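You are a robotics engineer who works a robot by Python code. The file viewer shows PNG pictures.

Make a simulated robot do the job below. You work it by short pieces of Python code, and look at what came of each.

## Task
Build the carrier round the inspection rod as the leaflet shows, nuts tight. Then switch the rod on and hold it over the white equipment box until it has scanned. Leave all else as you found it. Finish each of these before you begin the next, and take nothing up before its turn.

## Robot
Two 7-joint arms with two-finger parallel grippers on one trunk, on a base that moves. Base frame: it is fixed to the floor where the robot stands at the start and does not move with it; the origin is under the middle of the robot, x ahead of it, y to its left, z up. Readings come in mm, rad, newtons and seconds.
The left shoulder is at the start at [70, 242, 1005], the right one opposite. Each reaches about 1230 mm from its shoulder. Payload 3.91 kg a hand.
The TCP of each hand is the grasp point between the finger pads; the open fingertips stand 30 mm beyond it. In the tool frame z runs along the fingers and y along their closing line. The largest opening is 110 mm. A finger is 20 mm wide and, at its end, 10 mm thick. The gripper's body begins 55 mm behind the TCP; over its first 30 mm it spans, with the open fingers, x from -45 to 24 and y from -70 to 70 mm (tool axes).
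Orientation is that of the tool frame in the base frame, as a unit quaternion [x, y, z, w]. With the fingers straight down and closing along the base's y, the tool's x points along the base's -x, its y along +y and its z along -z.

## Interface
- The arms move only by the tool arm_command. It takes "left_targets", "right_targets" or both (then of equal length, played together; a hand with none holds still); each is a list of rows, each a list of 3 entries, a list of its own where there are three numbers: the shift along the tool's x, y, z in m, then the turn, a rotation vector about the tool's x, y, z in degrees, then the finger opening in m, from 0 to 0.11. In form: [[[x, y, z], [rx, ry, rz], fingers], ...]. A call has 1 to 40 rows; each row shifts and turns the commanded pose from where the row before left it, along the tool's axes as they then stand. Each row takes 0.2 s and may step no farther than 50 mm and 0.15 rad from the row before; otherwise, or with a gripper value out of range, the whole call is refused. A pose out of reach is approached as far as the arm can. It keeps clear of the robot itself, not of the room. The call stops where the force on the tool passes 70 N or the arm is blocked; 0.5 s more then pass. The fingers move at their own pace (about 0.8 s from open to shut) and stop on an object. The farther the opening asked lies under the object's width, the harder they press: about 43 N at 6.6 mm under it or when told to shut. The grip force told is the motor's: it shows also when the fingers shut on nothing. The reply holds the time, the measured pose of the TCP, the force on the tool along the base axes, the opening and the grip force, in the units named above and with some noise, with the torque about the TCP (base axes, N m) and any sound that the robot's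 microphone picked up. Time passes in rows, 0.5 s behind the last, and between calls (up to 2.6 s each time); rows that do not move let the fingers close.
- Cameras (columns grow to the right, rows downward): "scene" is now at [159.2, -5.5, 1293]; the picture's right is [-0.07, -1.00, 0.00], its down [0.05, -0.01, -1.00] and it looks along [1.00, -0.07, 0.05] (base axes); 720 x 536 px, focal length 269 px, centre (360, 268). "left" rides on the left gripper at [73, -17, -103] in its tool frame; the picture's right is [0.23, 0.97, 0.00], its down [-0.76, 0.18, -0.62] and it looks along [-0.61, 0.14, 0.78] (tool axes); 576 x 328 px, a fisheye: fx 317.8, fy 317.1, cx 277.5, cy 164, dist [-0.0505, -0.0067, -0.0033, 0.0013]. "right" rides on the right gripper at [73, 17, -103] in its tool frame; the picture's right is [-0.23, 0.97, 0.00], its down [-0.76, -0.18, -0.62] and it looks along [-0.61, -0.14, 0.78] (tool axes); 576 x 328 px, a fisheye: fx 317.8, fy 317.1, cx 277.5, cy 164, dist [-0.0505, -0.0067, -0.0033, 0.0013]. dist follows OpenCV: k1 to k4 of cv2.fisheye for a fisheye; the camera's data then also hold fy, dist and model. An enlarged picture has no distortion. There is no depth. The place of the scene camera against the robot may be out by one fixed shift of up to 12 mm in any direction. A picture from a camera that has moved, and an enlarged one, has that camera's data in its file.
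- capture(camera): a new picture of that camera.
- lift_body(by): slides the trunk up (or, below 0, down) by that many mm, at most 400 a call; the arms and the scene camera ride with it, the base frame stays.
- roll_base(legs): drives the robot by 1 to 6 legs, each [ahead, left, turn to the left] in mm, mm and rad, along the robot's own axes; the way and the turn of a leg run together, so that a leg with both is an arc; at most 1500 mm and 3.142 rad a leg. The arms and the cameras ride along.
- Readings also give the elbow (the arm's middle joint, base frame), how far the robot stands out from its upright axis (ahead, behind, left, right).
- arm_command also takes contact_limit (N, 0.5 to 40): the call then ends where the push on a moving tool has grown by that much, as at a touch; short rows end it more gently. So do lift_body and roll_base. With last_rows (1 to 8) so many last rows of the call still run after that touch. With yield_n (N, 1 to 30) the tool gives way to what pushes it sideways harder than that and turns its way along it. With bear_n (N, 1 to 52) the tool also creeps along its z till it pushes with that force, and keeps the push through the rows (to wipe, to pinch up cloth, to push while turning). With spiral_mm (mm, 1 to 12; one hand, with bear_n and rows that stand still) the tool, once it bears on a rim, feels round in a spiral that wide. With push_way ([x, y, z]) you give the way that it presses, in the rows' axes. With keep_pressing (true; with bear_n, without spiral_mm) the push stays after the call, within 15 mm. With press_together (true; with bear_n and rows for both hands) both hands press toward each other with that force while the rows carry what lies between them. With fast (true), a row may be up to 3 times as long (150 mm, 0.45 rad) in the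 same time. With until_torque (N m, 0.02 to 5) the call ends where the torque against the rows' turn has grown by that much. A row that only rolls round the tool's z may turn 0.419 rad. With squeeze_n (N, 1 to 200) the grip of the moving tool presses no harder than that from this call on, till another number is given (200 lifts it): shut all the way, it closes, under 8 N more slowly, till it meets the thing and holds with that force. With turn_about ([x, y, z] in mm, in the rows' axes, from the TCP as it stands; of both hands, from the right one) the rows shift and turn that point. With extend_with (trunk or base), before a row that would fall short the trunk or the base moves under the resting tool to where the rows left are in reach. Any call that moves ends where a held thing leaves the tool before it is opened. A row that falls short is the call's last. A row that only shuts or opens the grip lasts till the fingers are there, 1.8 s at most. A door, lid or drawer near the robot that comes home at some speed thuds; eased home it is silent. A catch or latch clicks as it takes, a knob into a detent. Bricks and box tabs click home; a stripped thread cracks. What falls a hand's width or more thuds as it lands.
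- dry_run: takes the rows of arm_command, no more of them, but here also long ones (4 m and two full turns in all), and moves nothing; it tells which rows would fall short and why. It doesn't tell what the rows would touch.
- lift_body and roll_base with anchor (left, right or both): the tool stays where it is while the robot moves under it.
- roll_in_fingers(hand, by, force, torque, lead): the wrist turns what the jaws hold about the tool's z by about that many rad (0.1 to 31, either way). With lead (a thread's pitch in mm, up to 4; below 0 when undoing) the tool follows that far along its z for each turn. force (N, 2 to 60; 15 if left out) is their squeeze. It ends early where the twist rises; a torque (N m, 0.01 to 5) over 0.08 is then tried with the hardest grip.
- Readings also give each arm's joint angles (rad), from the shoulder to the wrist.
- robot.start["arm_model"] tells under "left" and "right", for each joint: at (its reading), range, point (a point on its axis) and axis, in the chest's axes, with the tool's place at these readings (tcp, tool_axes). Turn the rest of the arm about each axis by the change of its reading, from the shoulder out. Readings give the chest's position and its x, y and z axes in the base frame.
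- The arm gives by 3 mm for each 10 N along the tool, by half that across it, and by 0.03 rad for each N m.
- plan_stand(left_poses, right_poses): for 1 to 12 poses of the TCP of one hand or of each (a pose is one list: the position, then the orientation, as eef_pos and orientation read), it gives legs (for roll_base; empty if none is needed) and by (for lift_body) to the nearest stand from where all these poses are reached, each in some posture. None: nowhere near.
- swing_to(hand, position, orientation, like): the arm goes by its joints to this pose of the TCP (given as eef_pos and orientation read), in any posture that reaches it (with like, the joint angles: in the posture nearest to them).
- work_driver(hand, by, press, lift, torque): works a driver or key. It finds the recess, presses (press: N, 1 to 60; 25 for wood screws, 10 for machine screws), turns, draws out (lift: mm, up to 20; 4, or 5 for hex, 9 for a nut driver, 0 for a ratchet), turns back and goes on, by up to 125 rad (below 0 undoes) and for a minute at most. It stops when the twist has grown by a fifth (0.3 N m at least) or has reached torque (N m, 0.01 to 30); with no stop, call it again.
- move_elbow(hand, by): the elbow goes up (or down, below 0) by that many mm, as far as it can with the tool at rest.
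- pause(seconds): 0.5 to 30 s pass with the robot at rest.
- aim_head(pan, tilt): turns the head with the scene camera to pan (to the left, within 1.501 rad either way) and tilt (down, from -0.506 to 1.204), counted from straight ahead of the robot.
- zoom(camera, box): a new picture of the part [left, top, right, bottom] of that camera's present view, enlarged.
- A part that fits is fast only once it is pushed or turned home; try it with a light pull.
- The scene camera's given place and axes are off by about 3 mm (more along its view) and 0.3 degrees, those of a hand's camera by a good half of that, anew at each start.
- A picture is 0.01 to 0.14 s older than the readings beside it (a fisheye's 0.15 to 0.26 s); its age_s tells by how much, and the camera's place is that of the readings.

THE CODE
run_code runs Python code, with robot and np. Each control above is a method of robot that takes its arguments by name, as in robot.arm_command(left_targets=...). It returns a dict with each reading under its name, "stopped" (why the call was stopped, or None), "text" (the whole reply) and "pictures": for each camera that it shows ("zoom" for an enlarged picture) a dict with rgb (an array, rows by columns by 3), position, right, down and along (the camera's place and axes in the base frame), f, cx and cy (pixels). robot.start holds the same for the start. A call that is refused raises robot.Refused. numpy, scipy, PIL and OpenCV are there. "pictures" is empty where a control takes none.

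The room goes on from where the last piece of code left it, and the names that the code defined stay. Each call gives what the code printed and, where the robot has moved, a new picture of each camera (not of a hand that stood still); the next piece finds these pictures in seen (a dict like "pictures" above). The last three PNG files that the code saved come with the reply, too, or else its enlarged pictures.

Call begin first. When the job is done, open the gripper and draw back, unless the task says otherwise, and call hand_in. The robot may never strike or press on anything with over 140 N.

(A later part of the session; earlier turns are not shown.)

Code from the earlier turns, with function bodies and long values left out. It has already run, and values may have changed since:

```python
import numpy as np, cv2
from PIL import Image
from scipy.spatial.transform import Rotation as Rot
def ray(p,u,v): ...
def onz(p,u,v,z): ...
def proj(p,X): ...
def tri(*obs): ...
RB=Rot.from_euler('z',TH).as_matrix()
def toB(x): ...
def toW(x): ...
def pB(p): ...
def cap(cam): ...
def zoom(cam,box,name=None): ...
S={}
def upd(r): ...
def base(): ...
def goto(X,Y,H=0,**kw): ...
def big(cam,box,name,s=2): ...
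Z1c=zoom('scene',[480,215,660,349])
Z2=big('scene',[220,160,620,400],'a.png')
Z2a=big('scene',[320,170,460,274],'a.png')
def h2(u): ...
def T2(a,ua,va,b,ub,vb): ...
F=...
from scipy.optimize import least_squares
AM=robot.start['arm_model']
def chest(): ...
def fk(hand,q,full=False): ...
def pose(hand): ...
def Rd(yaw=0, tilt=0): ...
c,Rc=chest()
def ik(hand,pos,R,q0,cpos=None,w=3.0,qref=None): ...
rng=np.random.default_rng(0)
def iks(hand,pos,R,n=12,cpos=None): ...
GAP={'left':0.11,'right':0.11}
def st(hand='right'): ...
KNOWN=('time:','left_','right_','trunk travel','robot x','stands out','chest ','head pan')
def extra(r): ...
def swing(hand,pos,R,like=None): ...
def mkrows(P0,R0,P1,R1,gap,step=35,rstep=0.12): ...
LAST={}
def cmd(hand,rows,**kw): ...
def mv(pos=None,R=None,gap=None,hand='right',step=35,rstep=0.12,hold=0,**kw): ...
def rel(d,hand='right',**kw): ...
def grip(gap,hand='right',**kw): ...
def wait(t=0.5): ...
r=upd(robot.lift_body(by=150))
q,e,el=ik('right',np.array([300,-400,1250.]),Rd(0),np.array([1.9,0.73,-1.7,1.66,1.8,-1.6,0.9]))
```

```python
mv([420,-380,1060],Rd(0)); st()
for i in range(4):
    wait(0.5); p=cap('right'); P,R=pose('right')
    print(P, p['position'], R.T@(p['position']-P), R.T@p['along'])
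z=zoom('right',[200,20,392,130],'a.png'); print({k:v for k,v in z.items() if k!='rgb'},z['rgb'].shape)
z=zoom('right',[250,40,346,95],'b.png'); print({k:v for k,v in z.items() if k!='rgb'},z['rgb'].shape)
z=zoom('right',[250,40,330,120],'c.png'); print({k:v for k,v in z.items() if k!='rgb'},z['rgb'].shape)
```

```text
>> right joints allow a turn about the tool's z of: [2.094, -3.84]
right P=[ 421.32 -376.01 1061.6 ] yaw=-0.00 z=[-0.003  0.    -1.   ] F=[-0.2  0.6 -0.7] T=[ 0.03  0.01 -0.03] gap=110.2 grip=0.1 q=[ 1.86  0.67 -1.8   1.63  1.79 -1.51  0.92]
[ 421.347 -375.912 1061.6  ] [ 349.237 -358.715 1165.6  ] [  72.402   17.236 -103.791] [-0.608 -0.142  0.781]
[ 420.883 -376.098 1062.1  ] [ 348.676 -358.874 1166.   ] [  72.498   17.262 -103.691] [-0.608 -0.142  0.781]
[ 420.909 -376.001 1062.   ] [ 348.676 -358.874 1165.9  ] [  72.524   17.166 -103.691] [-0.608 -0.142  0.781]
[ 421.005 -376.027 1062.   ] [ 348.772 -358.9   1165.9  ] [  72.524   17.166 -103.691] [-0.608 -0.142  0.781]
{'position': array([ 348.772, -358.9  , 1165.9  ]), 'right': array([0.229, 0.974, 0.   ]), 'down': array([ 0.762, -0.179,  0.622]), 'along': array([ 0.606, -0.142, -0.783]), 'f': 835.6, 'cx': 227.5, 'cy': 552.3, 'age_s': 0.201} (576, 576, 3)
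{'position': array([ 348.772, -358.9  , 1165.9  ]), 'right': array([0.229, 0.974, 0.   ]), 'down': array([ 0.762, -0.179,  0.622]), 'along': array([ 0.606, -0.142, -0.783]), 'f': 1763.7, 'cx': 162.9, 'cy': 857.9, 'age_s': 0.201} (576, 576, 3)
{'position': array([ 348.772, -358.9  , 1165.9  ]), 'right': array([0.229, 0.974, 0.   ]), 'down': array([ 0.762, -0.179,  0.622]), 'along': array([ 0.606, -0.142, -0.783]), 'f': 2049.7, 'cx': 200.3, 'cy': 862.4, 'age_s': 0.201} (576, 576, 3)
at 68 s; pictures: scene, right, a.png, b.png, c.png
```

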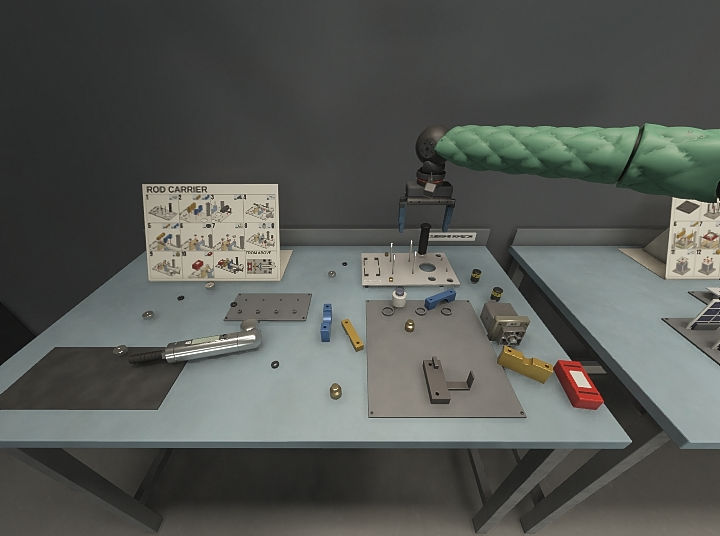

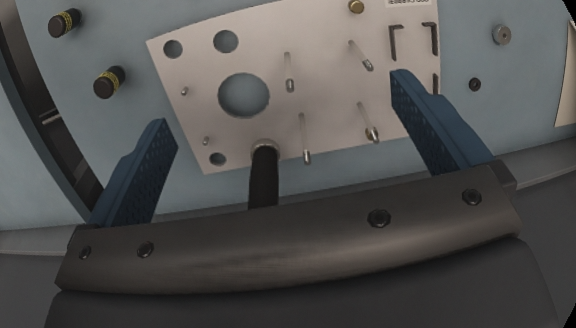

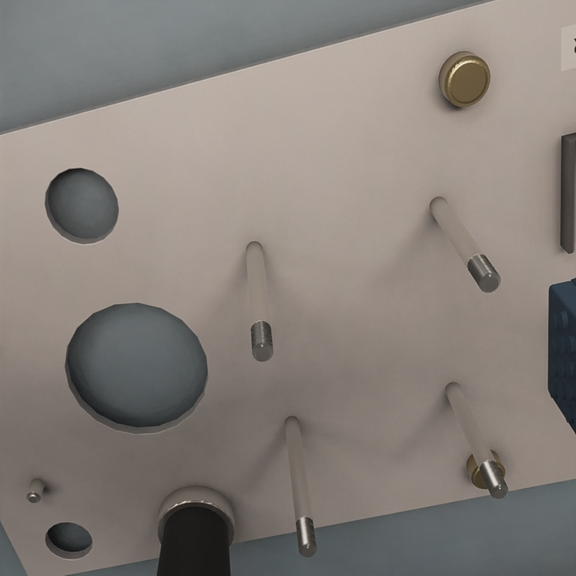

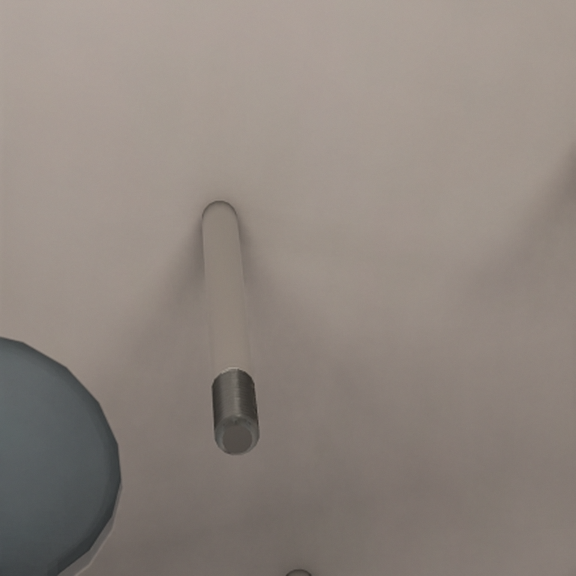

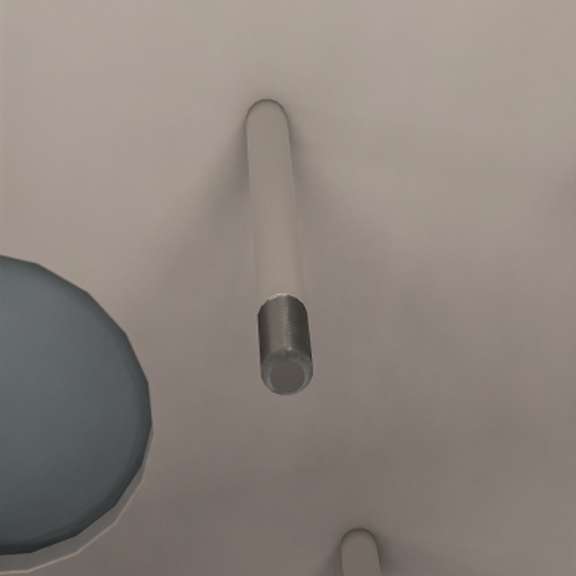

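```python
CAL={'right':np.zeros(6),'left':np.zeros(6)}
def corr(p,hand,cal=None):
    # apply the hand-eye correction (tool frame shift, tool frame rotation)
    if hand not in CAL: return p
    c=CAL[hand] if cal is None else cal
    R=p['toolR']; q=dict(p); raw=p['raw']
    q['position']=raw['position']+R@c[:3]
    dR=Rot.from_rotvec(R@c[3:6]/1000).as_matrix()
    for k in ('right','down','along'): q[k]=dR@raw[k]
    return q
def tag(p,cam):
    A=np.array([p['right'],p['down'],p['along']]).T
    U,_,Vt=np.linalg.svd(A); A=U@Vt
    p['right'],p['down'],p['along']=A.T
    if cam in CAL:
        p['toolP'],p['toolR']=pose(cam)
        p['raw']={k:p[k].copy() for k in ('position','right','down','along')}
        p=corr(p,cam)
    p['cam']=cam
    return p
def cap(cam='right'): return tag(pB(robot.capture(camera=cam)['pictures'][cam]),cam)
def look(X,size=30,cam='right',full=None):
    p=full or cap(cam); uv=proj(p,X); d=np.linalg.norm(np.array(X)-p['position'])
    H,W=p['rgb'].shape[:2]
    h=max(size/d*p['f']/2,48 if cam!='scene' else 45); hw=h*(1 if cam!='scene' else 720/536)
    h=min(h,H/2); hw=min(hw,W/2)
    u=np.clip(uv[0],hw,W-hw); v=np.clip(uv[1],h,H-h)
    return tag(zoom(cam,[round(u-hw),round(v-h),round(u+hw),round(v+h)]),cam)
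def projN(p,X):
    X=np.asarray(X,float)-p['position']
    x,y,z=X@p['right'],X@p['down'],X@p['along']
    if 'dist' in p:
        r=np.hypot(x,y); th=np.arctan2(r,z); k=p['dist']
        td=th*(1+k[0]*th**2+k[1]*th**4+k[2]*th**6+k[3]*th**8); s=td/np.maximum(r,1e-9)
        return np.stack([p['cx']+p['f']*x*s,p['cy']+p['fy']*y*s],-1)
    return np.stack([p['cx']+p['f']*x/z,p['cy']+p['f']*y/z],-1)
def samp(p,X):
    uv=projN(p,X).astype(np.float32)
    return cv2.remap(p['rgb'],uv[...,0],uv[...,1],cv2.INTER_CUBIC)
def ortho(p,C,size=30,n=360,grid=None,gain=1.0):
    # up = +X, left = +Y
    t=(np.arange(n)-(n-1)/2)*size/n
    X=np.zeros((n,n,3)); X[...,0]=C[0]-t[:,None]; X[...,1]=C[1]-t[None,:]; X[...,2]=C[2]
    im=np.clip(samp(p,X)*gain,0,255).astype(np.uint8).copy()
    if grid:
        for ax in (0,1):
            for g in np.arange(np.ceil((C[ax]-size/2)/grid)*grid,C[ax]+size/2,grid):
                k=int(round((C[ax]-g)*n/size+(n-1)/2))
                ov=im.copy()
                cv2.line(ov,(0,k) if ax==0 else (k,0),(n,k) if ax==0 else (k,n),(255,255,0),1)
                im=cv2.addWeighted(ov,0.3,im,0.7,0)
                cv2.putText(im,f'{g:.0f}',(2,k-2) if ax==0 else (k+2,12),0,0.4,(255,255,0),1)
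    return im
def show(ims,name='a.png',cols=4):
    h=max(i.shape[0] for i in ims); w=max(i.shape[1] for i in ims); cols=min(cols,len(ims))
    rows=(len(ims)+cols-1)//cols; o=np.zeros((rows*h,cols*w,3),np.uint8)
    for k,i in enumerate(ims): o[(k//cols)*h:(k//cols)*h+i.shape[0],(k%cols)*w:(k%cols)*w+i.shape[1]]=i
    Image.fromarray(o).save(name)
def fine(pos,R=None,hand='right',n=3,tol=0.25,**kw):
    r=mv(pos,R,hand=hand,hold=1,**kw)
    for i in range(n):
        if r['stopped']: break
        P,R0=pose(hand)
        if np.linalg.norm(P-pos)<tol and (R is None or Rot.from_matrix(R0.T@R).magnitude()<0.002): break
        r=mv(pos,R,hand=hand,hold=1)
    return r
KNOWN=KNOWN+('right joints allow','left joints allow')
pts={'bl1':[264,-115.7,890],'bl2':[191.2,-116.7,890],'yc1':[227.9,-166.7,868],'yc2':[162.3,-197.1,868]}
views=[]
Cc=np.array([212,-150,880.])
for yaw,tilt,back,hz in [(0,0,20,130),(60,0,20,130),(120,0,20,130),(170,0,20,130),(90,0,70,220),(-60,0,20,130),(-100,0,20,130),(0,0,80,230),(0,-20,-40,120)]:
    R=Rd(yaw,tilt); d=np.array([np.cos(np.radians(yaw)),np.sin(np.radians(yaw)),0])
    r=mv(Cc-back*d+[0,0,hz],R); wait(0.8); st()
    f=cap(); views.append({k:look(v,full=f) for k,v in pts.items()})
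show([ortho(v[k],pts[k],24,160) for k in pts for v in views],cols=9)
```

```text
right P=[ 190.95 -152.82 1007.1 ] yaw=0.00 z=[ 0.007 -0.002 -1.   ] F=[ 0.1  0.2 -1.4] T=[0.01 0.04 0.04] gap=110.2 grip=0.0 q=[ 1.87  0.44 -1.79  2.05  1.75 -1.38  1.56]
right P=[ 201.44 -167.67 1010.7 ] yaw=60.07 z=[-0.004 -0.    -1.   ] F=[-0.5 -0.2  0.5] T=[-0.03 -0.06  0.04] gap=110.2 grip=0.1 q=[ 1.8   0.48 -1.72  2.04  1.74 -1.44  0.48]
right P=[ 222.39 -165.25 1008.6 ] yaw=120.02 z=[ 0.004 -0.002 -1.   ] F=[ 1.  -1.  -0.5] T=[-0.02  0.01  0.  ] gap=110.2 grip=0.1 q=[ 1.76  0.48 -1.68  2.    1.7  -1.48 -0.59]
right P=[ 233.01 -156.62 1009.6 ] yaw=169.67 z=[ 0.  0. -1.] F=[-0.2 -0.4 -0.4] T=[-0.02 -0.03  0.01] gap=110.2 grip=0.1 q=[ 1.72  0.46 -1.64  1.96  1.69 -1.52 -1.47]
right P=[ 210.39 -220.43 1102.  ] yaw=90.29 z=[-0.004  0.001 -1.   ] F=[0.4 0.5 0.1] T=[-0.03 -0.03 -0.03] gap=110.2 grip=0.1 q=[ 1.89  0.58 -1.65  2.04  1.85 -1.54 -0.14]
right P=[ 202.19 -133.07 1008.7 ] yaw=-59.57 z=[-0.002 -0.002 -1.   ] F=[-0.5  0.5 -0.1] T=[ 0.03 -0.02 -0.01] gap=110.2 grip=0.0 q=[ 2.    0.37 -1.93  2.    1.86 -1.24  2.55]
right P=[ 217.48 -131.29 1009.7 ] yaw=-100.30 z=[ 0.005  0.003 -1.   ] F=[-0.1 -0.2  0. ] T=[0.01 0.04 0.  ] gap=110.2 grip=0.1 q=[ 2.34  0.16 -2.32  1.97  2.22 -0.86  3.02]
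right P=[ 130.86 -147.88 1109.7 ] yaw=-0.25 z=[ 0.003 -0.    -1.   ] F=[-1.  -0.3  0.2] T=[0.02 0.   0.02] gap=110.2 grip=0.2 q=[ 2.25  0.39 -1.95  2.12  2.08 -1.2   1.52]
right P=[ 250.98 -149.15 1002.4 ] yaw=0.12 z=[-0.345  0.003 -0.939] F=[-0.4 -0.2  0.2] T=[-0.04  0.04  0.  ] gap=110.2 grip=0.1 q=[ 1.96  0.35 -2.    1.77  2.24 -1.34  1.18]
at 100 s; pictures: scene, right, a.png
```

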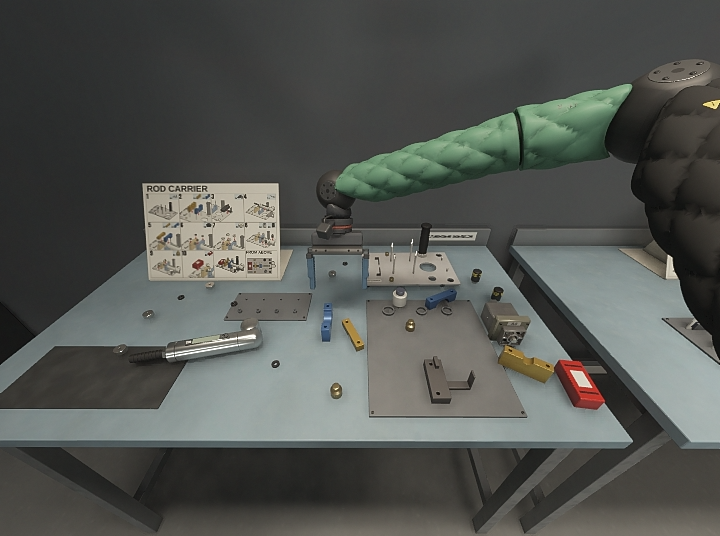

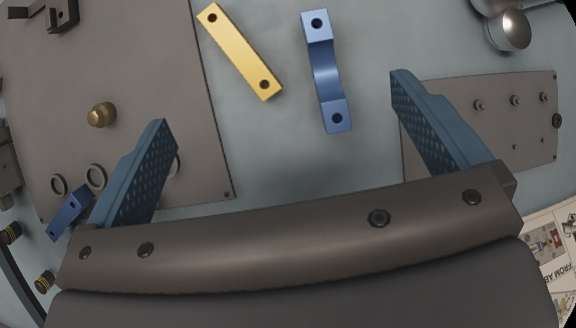

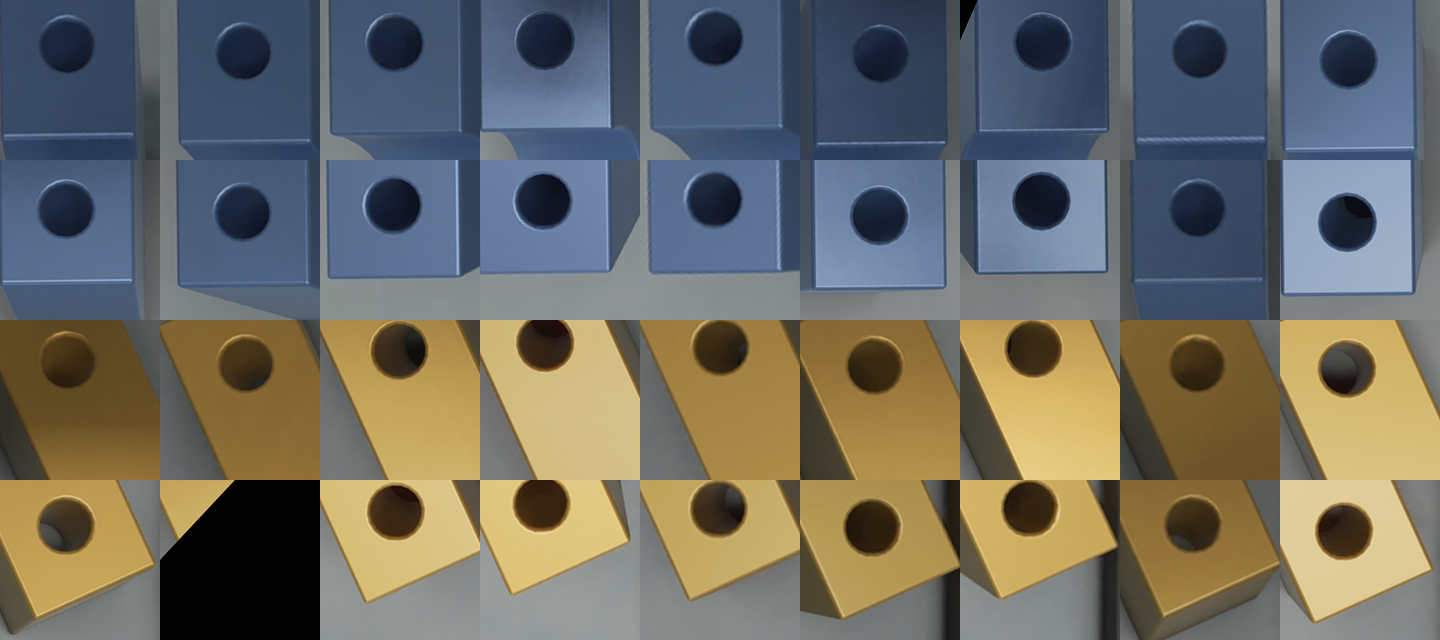

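```python
from scipy import ndimage as ndi
def circ(p,C,r,search=6,pol=1,rs=0.08,dbg=None,arc=None,res=0.08):
    # rim of radius ~r on plane z=C[2]; pol=1: darker inside, -1: lighter inside, 0: either
    size=2*(r*1.25+search)+2; n=int(size/res); n=min(n,600); res=size/n
    im=ortho(p,C,size,n); g=np.log(im.astype(float).mean(2)+15); g=ndi.gaussian_filter(g,max(1,0.12/res))
    gy,gx=np.gradient(g)
    a=np.linspace(0,2*np.pi,72,endpoint=False)
    if arc is not None: a=np.radians(np.linspace(arc[0],arc[1],60))
    dx,dy=-np.sin(a),-np.cos(a)   # angle from +X towards +Y
    m=(n-1)/2; s=np.arange(-search,search+1e-6,max(0.2,res*2))/res
    best=(-1e9,)
    for rr in r*np.array([1-rs,1-rs/2,1,1+rs/2,1+rs])/res:
        xx=m+s[None,:,None]+rr*dx; yy=m+s[:,None,None]+rr*dy; xx,yy=np.broadcast_arrays(xx,yy)
        v=ndi.map_coordinates(gx,[yy,xx],order=1)*dx+ndi.map_coordinates(gy,[yy,xx],order=1)*dy
        v=np.abs(v) if pol==0 else v*pol
        sc=(np.sign(v)*np.sqrt(np.abs(v))).mean(2); i,j=np.unravel_index(sc.argmax(),sc.shape)
        if sc[i,j]>best[0]: best=(sc[i,j],m+s[j],m+s[i],rr)
    _,cx,cy,rr=best
    t=np.arange(-0.55,0.551,0.02)/res
    for it in range(2):
        xx=cx+(rr+t[None,:])*dx[:,None]; yy=cy+(rr+t[None,:])*dy[:,None]
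        v=ndi.map_coordinates(gx,[yy,xx],order=1)*dx[:,None]+ndi.map_coordinates(gy,[yy,xx],order=1)*dy[:,None]
        v=np.abs(v) if pol==0 else v*pol
        k=v.argmax(1); ex=xx[np.arange(len(a)),k]; ey=yy[np.arange(len(a)),k]
        so=least_squares(lambda c:(np.hypot(ex-c[0],ey-c[1])-c[2])*res,[cx,cy,rr],loss='cauchy',f_scale=0.08); cx,cy,rr=so.x
    X=np.array([C[0]-(cy-m)*res,C[1]-(cx-m)*res,C[2]])
    if dbg is not None:
        im=np.clip(im*(200/max(np.percentile(im,98),1)),0,255).astype(np.uint8)
        for x,y in zip(cx+rr*dx[::2],cy+rr*dy[::2]): cv2.circle(im,(int(round(x)),int(round(y))),1,(255,0,0),-1)
        dbg.append(cv2.resize(im,(240,240),interpolation=cv2.INTER_AREA))
    return X,rr*res,np.median(np.abs(so.fun))
obs=[];dbg=[]
for k in pts:
    for i,v in enumerate(views):
        if k=='yc2' and i==1: continue
        X,r_,e=circ(v[k],np.array(pts[k])+[5,0,0],4.1,dbg=dbg); obs.append((k,i,v[k],projN(v[k],X)))
        print(k,i,X,round(r_,2),round(e,3))
names=list(pts)
def resid(x):
    out=[]
    for k,i,p,uv in obs:
        q=corr(p,'right',x[:6]); X=x[6+3*names.index(k):9+3*names.index(k)]
        out+=list((projN(q,X)-uv)*np.linalg.norm(X-q['position'])/q['f'])
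    return np.array(out)
so=least_squares(resid,np.concatenate([np.zeros(6)]+[pts[k] for k in names]))
print(so.x[:6],so.x[6:].reshape(-1,3),so.fun.std()); print(np.sqrt(np.diag(np.linalg.inv(so.jac.T@so.jac)))*so.fun.std())
for o,e in zip(obs,so.fun.reshape(-1,2)): print(o[0],o[1],e)
show(dbg,cols=9)
```

```text
bl1 0 [ 269.219 -113.744  890.   ] 4.04 0.029
bl1 1 [ 268.156 -116.226  890.   ] 4.0 0.031
bl1 2 [ 269.602 -114.918  890.   ] 4.04 0.042
bl1 3 [ 269.768 -113.448  890.   ] 4.23 0.047
bl1 4 [ 270.259 -114.993  890.   ] 3.96 0.025
bl1 5 [ 267.868 -115.845  890.   ] 4.07 0.024
bl1 6 [ 269.717 -116.183  890.   ] 4.07 0.027
bl1 7 [ 268.373 -115.629  890.   ] 3.95 0.028
bl1 8 [ 267.119 -113.937  890.   ] 4.06 0.035
bl2 0 [ 195.857 -114.601  890.   ] 4.08 0.049
bl2 1 [ 195.349 -117.059  890.   ] 4.01 0.04
bl2 2 [ 196.425 -115.6    890.   ] 4.05 0.047
bl2 3 [ 197.006 -114.07   890.   ] 4.06 0.049
bl2 4 [ 197.316 -115.832  890.   ] 3.97 0.033
bl2 5 [ 194.941 -116.748  890.   ] 4.13 0.037
bl2 6 [ 196.837 -116.991  890.   ] 4.16 0.047
bl2 7 [ 195.877 -116.33   890.   ] 3.99 0.04
bl2 8 [ 193.616 -114.669  890.   ] 4.17 0.052
yc1 0 [ 233.716 -164.874  868.   ] 3.99 0.047
yc1 1 [ 233.327 -167.545  868.   ] 4.01 0.027
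yc1 2 [ 235.192 -166.44   868.   ] 4.11 0.045
yc1 3 [ 236.252 -164.428  868.   ] 4.11 0.047
yc1 4 [ 235.881 -166.746  868.   ] 4.01 0.044
yc1 5 [ 233.062 -165.978  868.   ] 4.02 0.037
yc1 6 [ 235.485 -165.879  868.   ] 4.11 0.056
yc1 7 [ 233.222 -166.257  868.   ] 3.96 0.027
yc1 8 [ 232.777 -164.905  868.   ] 4.07 0.08
yc2 0 [ 167.603 -194.973  868.   ] 4.11 0.069
yc2 2 [ 169.418 -196.283  868.   ] 4.06 0.046
yc2 3 [ 170.569 -194.245  868.   ] 4.05 0.053
yc2 4 [ 169.935 -196.76   868.   ] 4.02 0.062
yc2 5 [ 167.231 -196.057  868.   ] 4.04 0.064
yc2 6 [ 169.992 -195.699  868.   ] 4.01 0.054
yc2 7 [ 167.615 -196.053  868.   ] 4.05 0.047
yc2 8 [ 166.401 -194.785  868.   ] 4.12 0.05
[-0.79  -2.077 -0.333 -4.772 -4.578 -8.49 ] [[ 267.759 -115.193  895.553]
 [ 196.118 -116.387  895.365]
 [ 234.556 -165.286  871.567]
 [ 169.694 -195.13   871.588]] 0.8177275804439277
[ 1.576  1.027  5.473  8.132  3.227 14.162  1.209  1.118  1.635  0.662
  0.71   1.677  0.53   0.499  1.484  1.074  1.056  1.561]
bl1 0 [-1.296  0.208]
bl1 1 [0.036 1.424]
bl1 2 [0.213 0.353]
bl1 3 [1.431 0.127]
bl1 4 [ 0.341 -0.406]
bl1 5 [ 1.696 -0.552]
bl1 6 [-1.029 -1.179]
bl1 7 [-0.58   0.108]
bl1 8 [-0.811  0.058]
bl2 0 [-1.033  0.523]
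bl2 1 [0.225 1.423]
bl2 2 [0.255 0.099]
bl2 3 [1.585 0.318]
bl2 4 [ 0.194 -0.432]
bl2 5 [ 1.447 -0.917]
bl2 6 [-1.613 -1.025]
bl2 7 [-0.483  0.071]
bl2 8 [-0.854  0.355]
yc1 0 [-0.798  0.215]
yc1 1 [0.084 1.45 ]
yc1 2 [0.001 0.029]
yc1 3 [1.554 0.052]
yc1 4 [ 0.347 -0.237]
yc1 5 [ 1.443 -0.801]
yc1 6 [-1.104 -0.899]
yc1 7 [-0.321  0.068]
yc1 8 [-0.797 -0.094]
yc2 0 [-0.342  0.557]
yc2 2 [-0.013  0.189]
yc2 3 [1.302 0.099]
yc2 4 [0.139 0.289]
yc2 5 [ 1.316 -1.017]
yc2 6 [-1.572 -0.732]
yc2 7 [-0.082  0.182]
yc2 8 [-0.924  0.254]
at 100 s; pictures: none, as the robot has not moved
```

```python
C0=np.array([192,-150,1010.])
mv(C0,Rd(0))
def meas(k='bl2',C=[196,-116,895.],r=4.1):
    z=look(C); X,rr,e=circ(z,np.array(C),r,search=4); return X,z
log=[]
for d in [(0,0,0),(0,0,0),(20,0,0),(-20,0,0),(0,20,0),(0,-20,0),(0,0,20),(0,0,-20),(0,20,0),(0,-20,0)]:
    if any(d):
        rel(d); rel(-np.array(d))
    wait(0.8); X,z=meas(); P,R=pose('right'); print(d,X[:2],P,R[:2,2]*1000,np.array(S['right_joint angles']),chest()[0]); log.append((d,X,z,dict(S)))
```

```text
(0, 0, 0) [ 193.74  -115.476] [ 192.722 -150.087 1009.1  ] [ 1.216 -1.588] [ 2.122  0.353 -2.063  2.042  1.936 -1.115  1.473] [-408.303 -199.687 1153.4  ]
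(0, 0, 0) [ 193.534 -115.301] [ 192.458 -149.912 1009.2  ] [ 1.216 -1.588] [ 2.122  0.353 -2.063  2.042  1.936 -1.115  1.473] [-408.47  -199.539 1153.4  ]
(20, 0, 0) [ 193.147 -115.715] [ 190.358 -148.102 1007.3  ] [ 1.218 -1.586] [ 2.121  0.349 -2.065  2.044  1.93  -1.112  1.48 ] [-408.689 -199.583 1156.1  ]
(-20, 0, 0) [ 193.888 -116.462] [ 191.741 -150.651 1007.6  ] [ 1.216 -1.588] [ 2.122  0.353 -2.065  2.046  1.932 -1.112  1.477] [-408.89  -199.943 1154.2  ]
(0, 20, 0) [ 193.828 -115.526] [ 192.398 -150.517 1007.2  ] [ 2.432 -3.176] [ 2.121  0.353 -2.068  2.044  1.93  -1.11   1.473] [-408.391 -199.249 1155.4  ]
(0, -20, 0) [ 194.689 -117.517] [ 191.555 -150.186 1007.7  ] [ 0.85 -4.39] [ 2.122  0.353 -2.065  2.046  1.934 -1.114  1.475] [-408.908 -199.627 1153.   ]
(0, 0, 20) [ 194.639 -117.202] [ 191.764 -149.414 1007.2  ] [ 0.85 -4.39] [ 2.121  0.353 -2.065  2.044  1.932 -1.112  1.477] [-408.154 -199.52  1154.4  ]
(0, 0, -20) [ 193.33  -115.583] [ 191.61  -151.133 1007.3  ] [ 2.436 -3.172] [ 2.121  0.353 -2.068  2.046  1.93  -1.108  1.477] [-407.794 -199.721 1155.1  ]
(0, 20, 0) [ 193.842 -116.039] [ 192.518 -149.307 1005.2  ] [ 0.85 -4.39] [ 2.112  0.354 -2.061  2.044  1.923 -1.115  1.478] [-407.671 -199.651 1155.1  ]
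(0, -20, 0) [ 194.208 -115.788] [ 192.565 -150.666 1005.4  ] [ 2.436 -3.172] [ 2.117  0.354 -2.063  2.042  1.929 -1.115  1.475] [-408.955 -198.268 1153.3  ]
at 121 s; pictures: scene, right, 169_zoom.png, 174_zoom.png, 179_zoom.png
```

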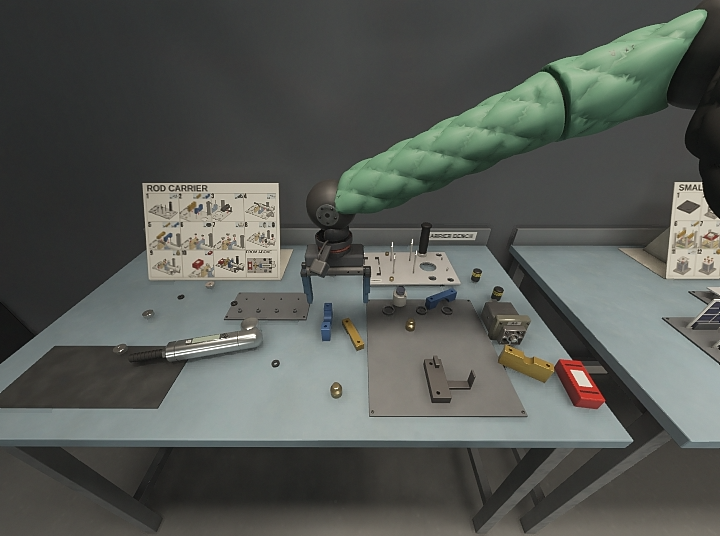

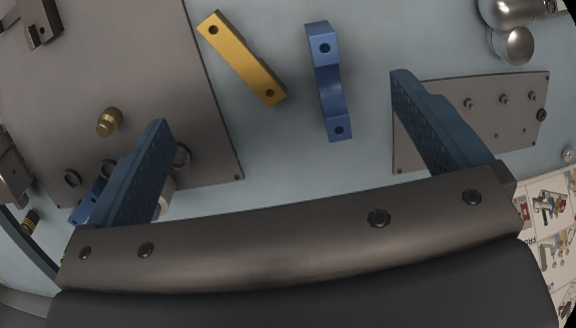

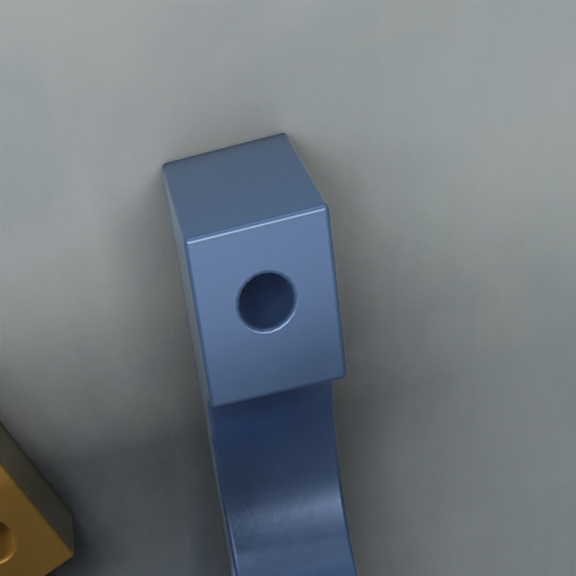

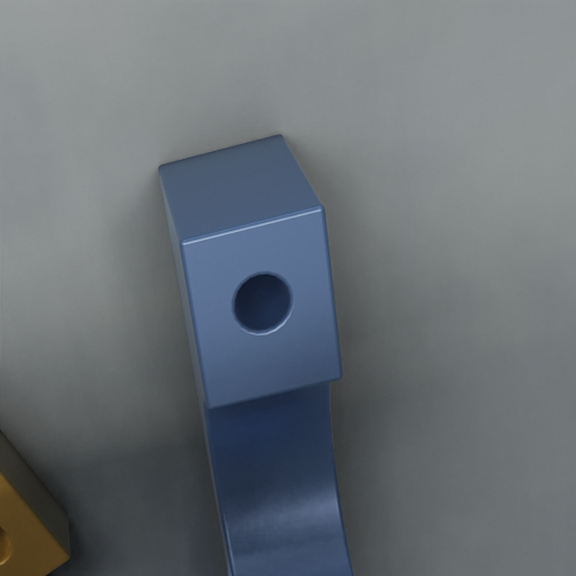

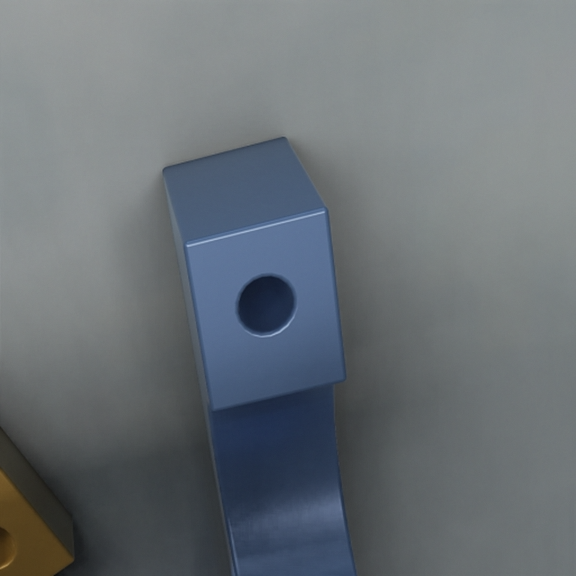

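```python
def step(d=(0,0,0),rot=(0,0,0),hand='right',n=1,hold=1,**kw):
    # d in bench axes (mm), rot about bench axes (deg), open loop
    R=pose(hand)[1]; rows=[]
    rv=R.T@np.radians(rot)/n
    for i in range(n):
        rows.append([[float(x) for x in R.T@np.array(d,float)/1000/n],[float(x) for x in np.degrees(rv)],GAP[hand]]); R=R@Rot.from_rotvec(rv).as_matrix()
    return cmd(hand,rows+[[[0,0,0],[0,0,0],GAP[hand]]]*hold,**kw)
wait(0.5); X0,z0=meas()
def fixed(z,z0):
    q=dict(z)
    for k in ('position','right','down','along'): q[k]=z0[k]
    return q
tot=np.zeros(3)
for d in [(0.5,0,0)]*4+[(-0.5,0,0)]*4+[(0,0.5,0)]*4+[(0,-0.5,0)]*4+[(0,0,0)]*2+[(10,0,0),(-10,0,0),(0,10,0),(0,-10,0),(0,0,10),(0,0,-10)]:
    step(d); tot+=d; wait(0.5)
    z=fixed(look([196,-116,895.]),z0); X,_,_=circ(z,X0-tot,4.1,search=3)
    print(tot,(X0-X)[:2].round(2),(pose('right')[0]-z0['toolP']).round(1))
grip(40); wait(0.5); f=cap(); P,R=pose('right')
z=look(P+R@[0,0,20],75); im=cv2.resize(z['rgb'],None,fx=2,fy=2,interpolation=cv2.INTER_CUBIC); im=np.clip(im*1.8,0,255).astype(np.uint8)
g=S['right_finger_gap']/2
for sx in (-10,10):
  for y in (-g-10,-g,g,g+10):
    for zz in (30,):
        uv=projN(z,P+R@[sx,y,zz])*2+0.5; cv2.circle(im,tuple(int(round(a)) for a in uv),2,(255,0,0),-1)
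Image.fromarray(im).save('a.png'); st()
```

```text
[0.5 0.  0. ] [0.3  0.13] [-0.5  0.9  0.6]
[1. 0. 0.] [2.36 0.22] [ 2.5 -0.2  2. ]
[1.5 0.  0. ] [2.38 0.24] [ 2.6 -0.1  2. ]
[2. 0. 0.] [2.38 0.22] [ 2.5 -0.2  2. ]
[1.5 0.  0. ] [2.38 0.22] [ 2.5 -0.2  2. ]
[1. 0. 0.] [2.63 1.25] [2.1 1.9 2.6]
[0.5 0.  0. ] [1.6  1.18] [1.3 1.8 1.7]
[0. 0. 0.] [0.99 0.22] [-0.2 -0.   2.2]
[0.  0.5 0. ] [0.88 0.23] [-0.2  0.1  1.9]
[0. 1. 0.] [0.15 1.07] [-1.   1.4  0.8]
[0.  1.5 0. ] [0.08 1.08] [-1.   1.4  0.8]
[0. 2. 0.] [0.37 2.  ] [0.6 0.4 0.7]
[0.  1.5 0. ] [0.36 2.02] [0.5 0.4 0.7]
[0. 1. 0.] [0.35 0.98] [ 0.8 -0.   1.9]
[0.  0.5 0. ] [0.32 1.02] [ 0.8 -0.   1.9]
[0. 0. 0.] [ 0.26 -0.09] [ 1.4 -0.7  0.3]
[0. 0. 0.] [ 0.56 -0.02] [ 1.3 -0.   0.9]
[0. 0. 0.] [ 0.57 -0.02] [1.4 0.  0.8]
[10.  0.  0.] [11.81  0.14] [11.8  0.8  2.4]
[0. 0. 0.] [ 1.9  -0.01] [2.4 0.1 2.1]
[ 0. 10.  0.] [ 1.94 10.44] [ 1.9 10.4  2.5]
[0. 0. 0.] [2.1  0.63] [ 2.5 -0.7  1.8]
[ 0.  0. 10.] [1.39 2.11] [ 0.2  1.4 13.3]
[0. 0. 0.] [1.06 2.35] [1.6 1.5 3.3]
right P=[ 192.93 -148.17 1007.8 ] yaw=0.25 z=[-0.001 -0.006 -1.   ] F=[ 0.8 -0.  -0.6] T=[-0.03  0.04 -0.04] gap=40.3 grip=0.1 q=[ 2.12  0.35 -2.06  2.04  1.94 -1.12  1.47]
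at 149 s; pictures: scene, right, a.png
```

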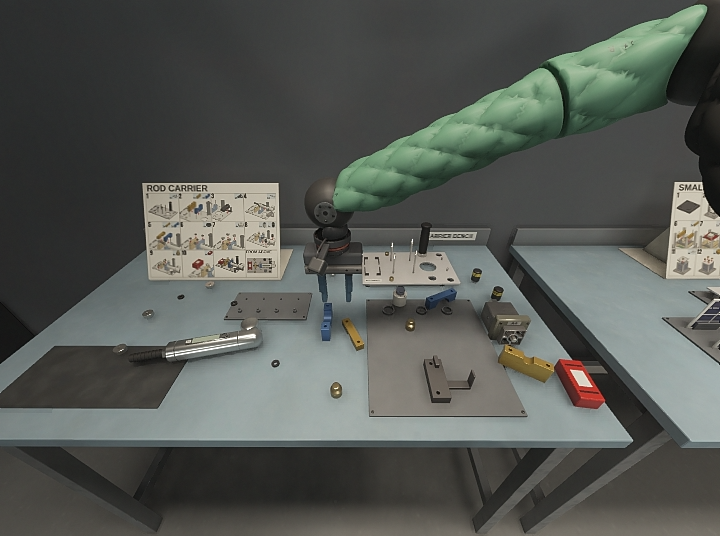

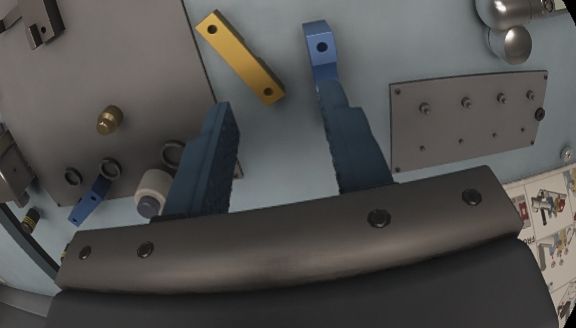

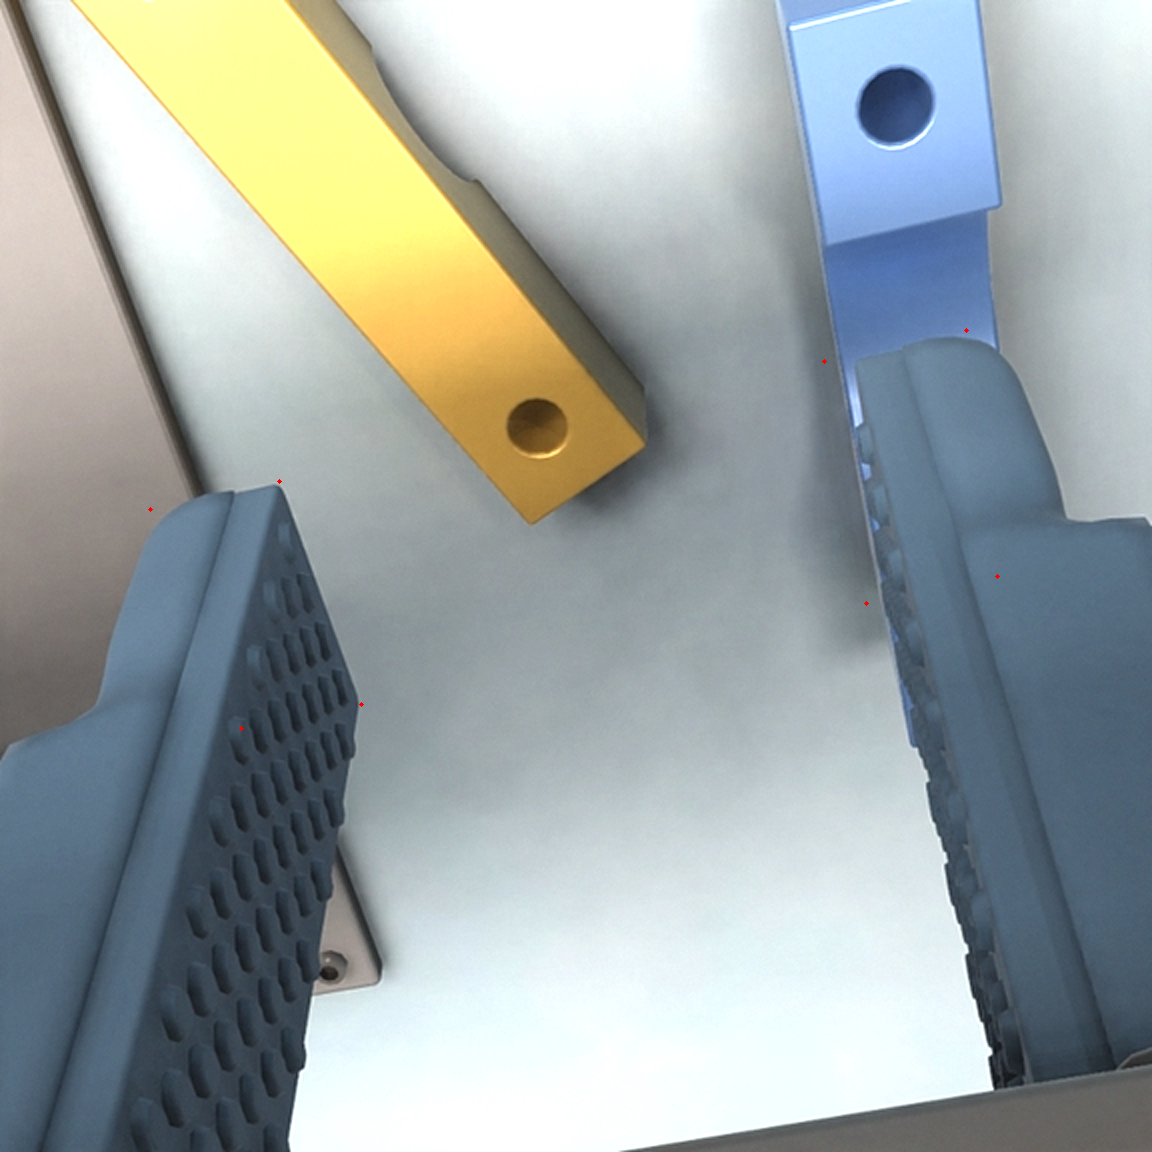

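```python
grip(110)
pts={'bl1':[268,-115.2,895],'bl2':[196.1,-116.4,895],'yc1':[234.5,-165.3,871.5],'yc2':[169.7,-195.1,871.5]}
plan=[(-70,0,10,100),(-40,0,10,100),(-10,0,10,100),(20,0,10,100),(50,0,10,100),(80,0,10,100),(110,0,10,100),(140,0,10,100),(170,0,10,100),(195,0,10,100),
(180,0,80,260),(135,0,80,260),(90,0,80,260),(45,0,80,260),(0,0,80,260),(-45,0,80,260),(-70,0,80,260),
(0,-25,-60,100),(45,-25,-60,100),(90,-25,-60,100),(135,-25,-60,100),(180,-25,-60,100),(90,20,60,100),(0,20,60,100),(0,0,10,100)]
for yaw,tilt,back,hz in plan:
    R=Rd(yaw,tilt); d=np.array([np.cos(np.radians(yaw)),np.sin(np.radians(yaw)),0])
    r=mv(Cc-back*d+[0,0,hz+15],R); wait(0.6)
    if r['stopped']: break
    f=cap(); views.append({k:look(v,full=f) for k,v in pts.items()})
st()
obs=[];dbg=[]
for k in pts:
    for i,v in enumerate(views):
        uv=projN(v[k],pts[k])
        if uv.min()<60 or uv.max()>516: continue
        X,r_,e=circ(v[k],np.array(pts[k]),4.1,search=4,dbg=dbg)
        if e<0.1 and abs(r_-4.02)<0.15: obs.append((k,i,v[k],projN(v[k],X)))
        else: print('drop',k,i,r_,e)
print(len(obs))
```

```text
right P=[ 202.   -147.93  993.6 ] yaw=0.00 z=[-0.002  0.003 -1.   ] F=[ 0.2  0.7 -0.9] T=[-0.06  0.02  0.  ] gap=109.8 grip=0.1 q=[ 1.82  0.44 -1.77  2.02  1.73 -1.39  1.55]
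drop bl1 14 4.2700498186797935 0.1563286782369228
drop bl1 31 3.79594650294043 0.03226779636737247
drop bl1 32 3.7851694839803165 0.19344824887304995
drop bl2 9 4.226186674926103 0.015070302846817131
drop bl2 28 4.206394629211241 0.05357808444300794
drop bl2 31 3.786974603375982 0.027688672881888213
drop bl2 32 4.283865050504621 0.2254662814205249
drop yc1 26 4.224171160889705 0.026187774665604506
drop yc1 27 4.2093603638942945 0.03009027437741535
drop yc1 28 4.200965235898636 0.03533955225494296
drop yc1 30 4.215615200227772 0.027215773468600477
drop yc1 32 4.230855312339781 0.19146210244732526
drop yc2 12 4.18843680290116 0.03216211380055193
drop yc2 29 4.2094372240455735 0.030003284191238027
drop yc2 32 4.365068210646976 0.23360376045579462
113
at 211 s; pictures: scene, right, 459_zoom.png, 460_zoom.png, 461_zoom.png
```

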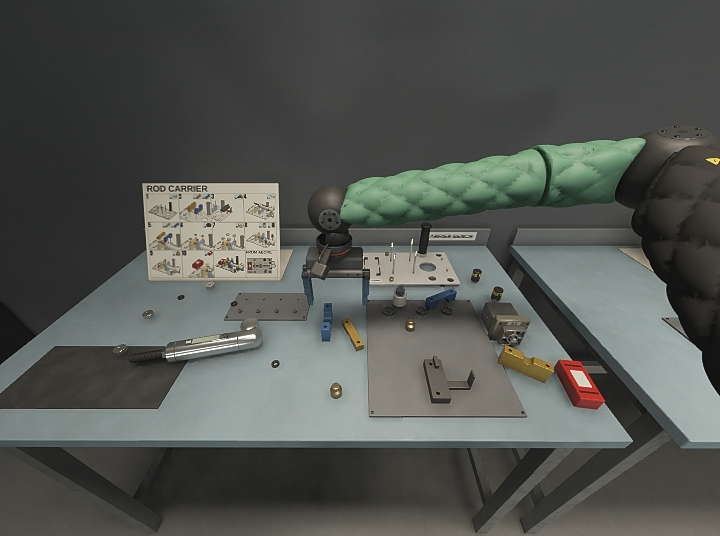

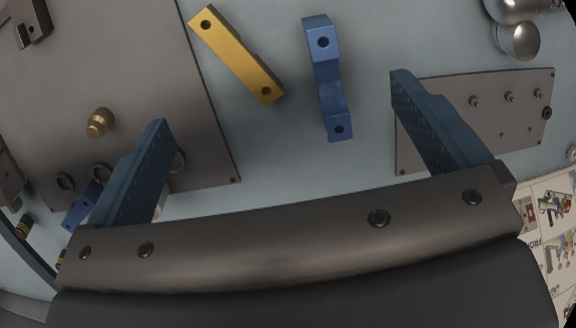

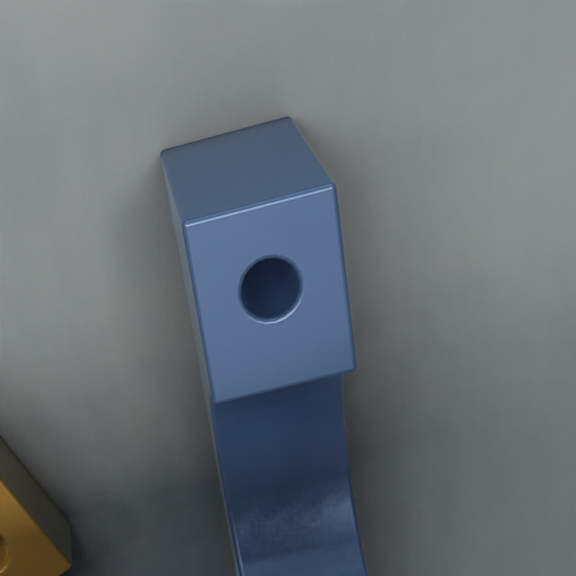

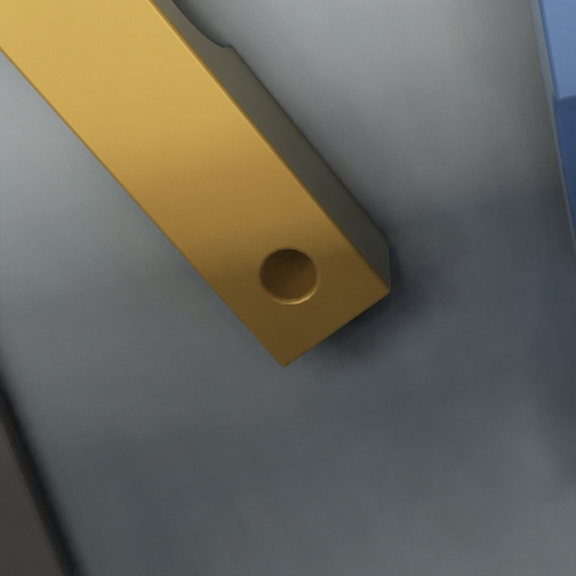

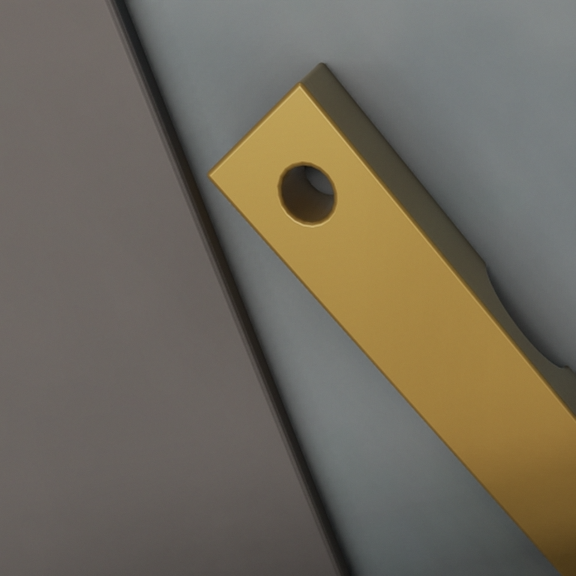

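```python
nv=len(views)
def pert(p,e):
    q=dict(p); dR=Rot.from_rotvec(e[3:]/1000).as_matrix()
    q['position']=p['toolP']+e[:3]+dR@(p['position']-p['toolP'])
    for k in ('right','down','along'): q[k]=dR@p[k]
    return q
def resid(x):
    out=[]; E=x[18:].reshape(-1,6)
    for k,i,p,uv in obs:
        q=pert(corr(p,'right',x[:6]),E[i]); X=x[6+3*names.index(k):9+3*names.index(k)]
        out+=list((projN(q,X)-uv)*np.linalg.norm(X-q['position'])/q['f']/0.06)
    return np.concatenate([out,(E/[0.7,0.7,0.8,1.5,1.5,1.5]).ravel(),x[:6]/[1.5,1.5,1.5,3,3,3]])
so=least_squares(resid,np.concatenate([np.zeros(6)]+[pts[k] for k in names]+[np.zeros(6*nv)]))
print(so.x[:6],so.x[6:18].reshape(-1,3),so.fun[:2*len(obs)].std()); C=np.linalg.inv(so.jac.T@so.jac); print(np.sqrt(np.diag(C))[:18])
print(so.x[18:].reshape(-1,6).std(0)); Xs=so.x[6:18].reshape(-1,3); print(np.linalg.norm(Xs[0]-Xs[1]),np.linalg.norm(Xs[2]-Xs[3]))
CAL['right']=so.x[:6].copy()
ims=[]
for gp in (40,12):
    grip(gp); wait(0.5); f=cap(); P,R=pose('right')
    z=look(P+R@[0,0,20],75); im=cv2.resize(z['rgb'],None,fx=1.25,fy=1.25,interpolation=cv2.INTER_CUBIC); im=np.clip(im*1.8,0,255).astype(np.uint8)
    g=S['right_finger_gap']/2
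    for sx in (-10,10):
      for y in (-g-10,-g,g,g+10):
        uv=projN(z,P+R@[sx,y,30])*1.25+0.125; cv2.circle(im,tuple(int(round(a)) for a in uv),2,(255,0,0),-1)
    ims.append(im)
show(ims)
```

```text
[-1.246 -0.42  -0.269 -2.294 -2.251  0.017] [[ 268.442 -115.2    893.448]
 [ 196.319 -115.93   893.476]
 [ 234.543 -165.506  869.61 ]
 [ 168.923 -195.261  869.437]] 0.6273265716091618
[0.279 0.25  0.812 0.621 0.641 2.102 0.186 0.194 0.662 0.154 0.152 0.66
 0.147 0.148 0.664 0.185 0.184 0.665]
[0.555 0.746 0.668 0.687 0.753 0.843]
72.12610199632724 72.0503559808475
at 214 s; pictures: scene, right, a.png
```

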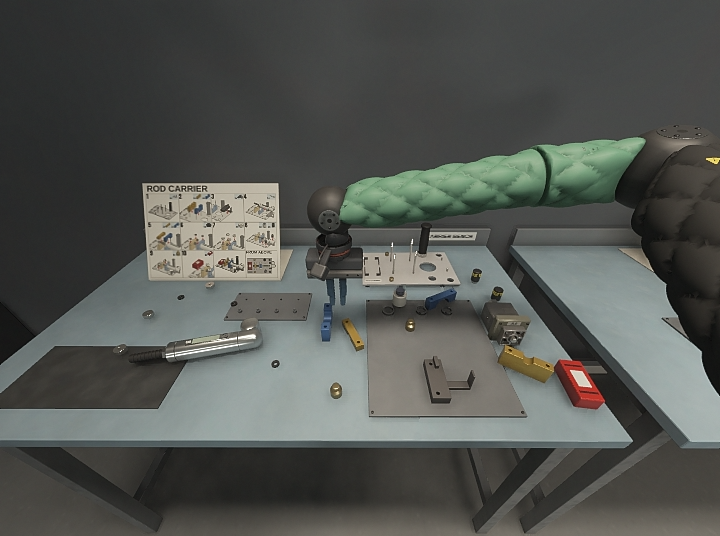

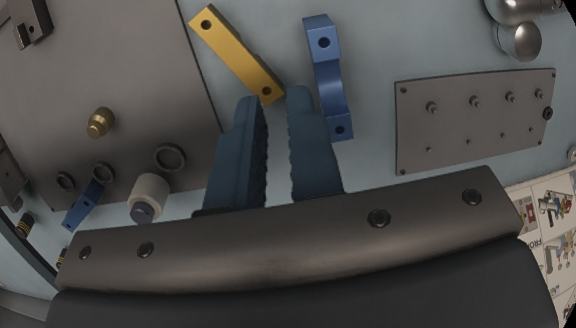

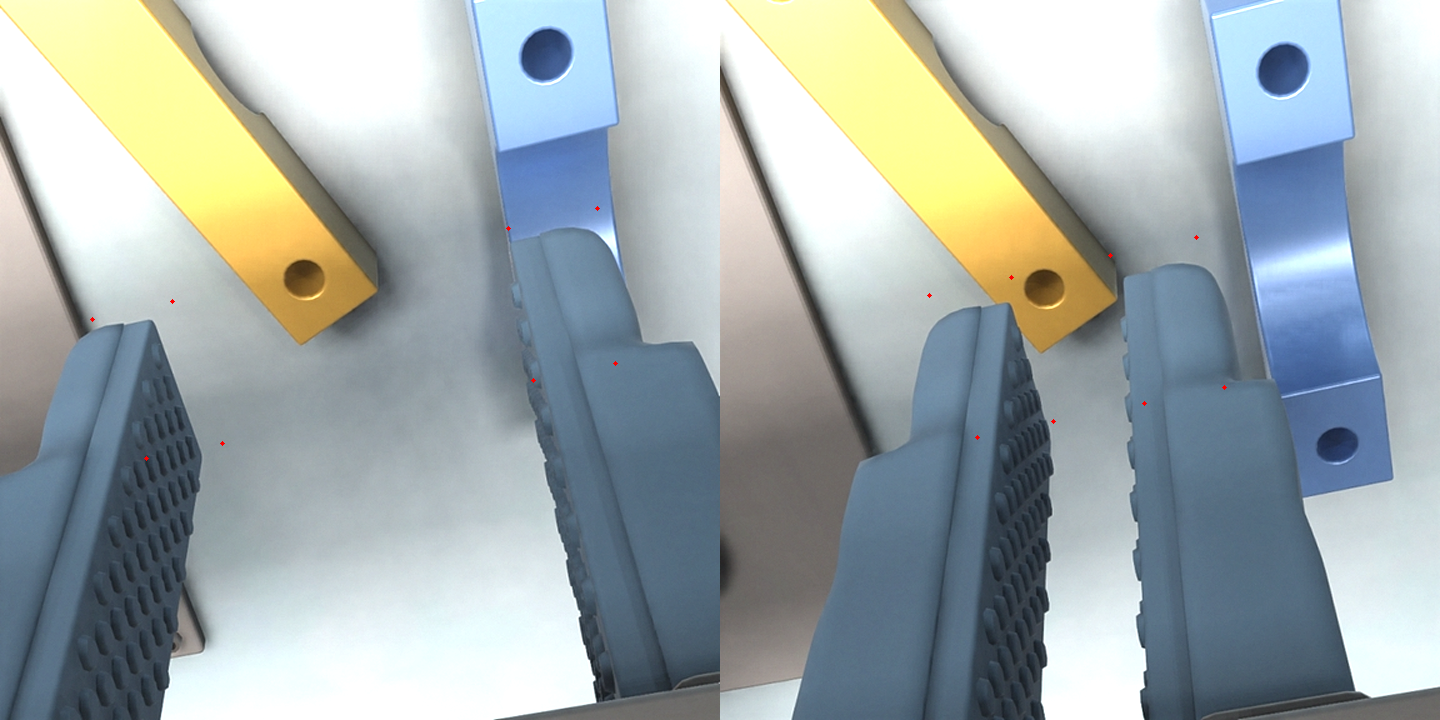

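```python
mv([80,-80,990],Rd(0)); fine([80,-80,895],Rd(0),n=1,tol=1); st()
r=step((0,0,-20),n=20,hold=0,contact_limit=3); wait(0.5); st()
z=look([80,-80,853],80); Image.fromarray(z['rgb']).save('a.png')
zs=look([80,-80,860],60,'scene'); Image.fromarray(zs['rgb']).save('b.png')
rel((0,0,100))
```

```text
right P=[ 80.69 -80.88 895.  ] yaw=-0.00 z=[-0.001  0.002 -1.   ] F=[0.3 0.  0.5] T=[ 0.   -0.03 -0.01] gap=11.7 grip=0.0 q=[ 1.73  0.26 -1.86  2.16  1.56 -1.28  1.87]
  >> stopped in row 17 (right hand): the force on the tool changed by as much as was asked; the commanded pose now lies on the row's line, as far along as the tool got
right P=[ 81.52 -79.34 880.8 ] yaw=-0.00 z=[-0.001  0.002 -1.   ] F=[0.3 0.2 1.1] T=[ 0.01 -0.01  0.  ] gap=11.7 grip=0.1 q=[ 1.71  0.26 -1.87  2.15  1.53 -1.28  1.88]
at 222 s; pictures: scene, right, a.png, b.png
```

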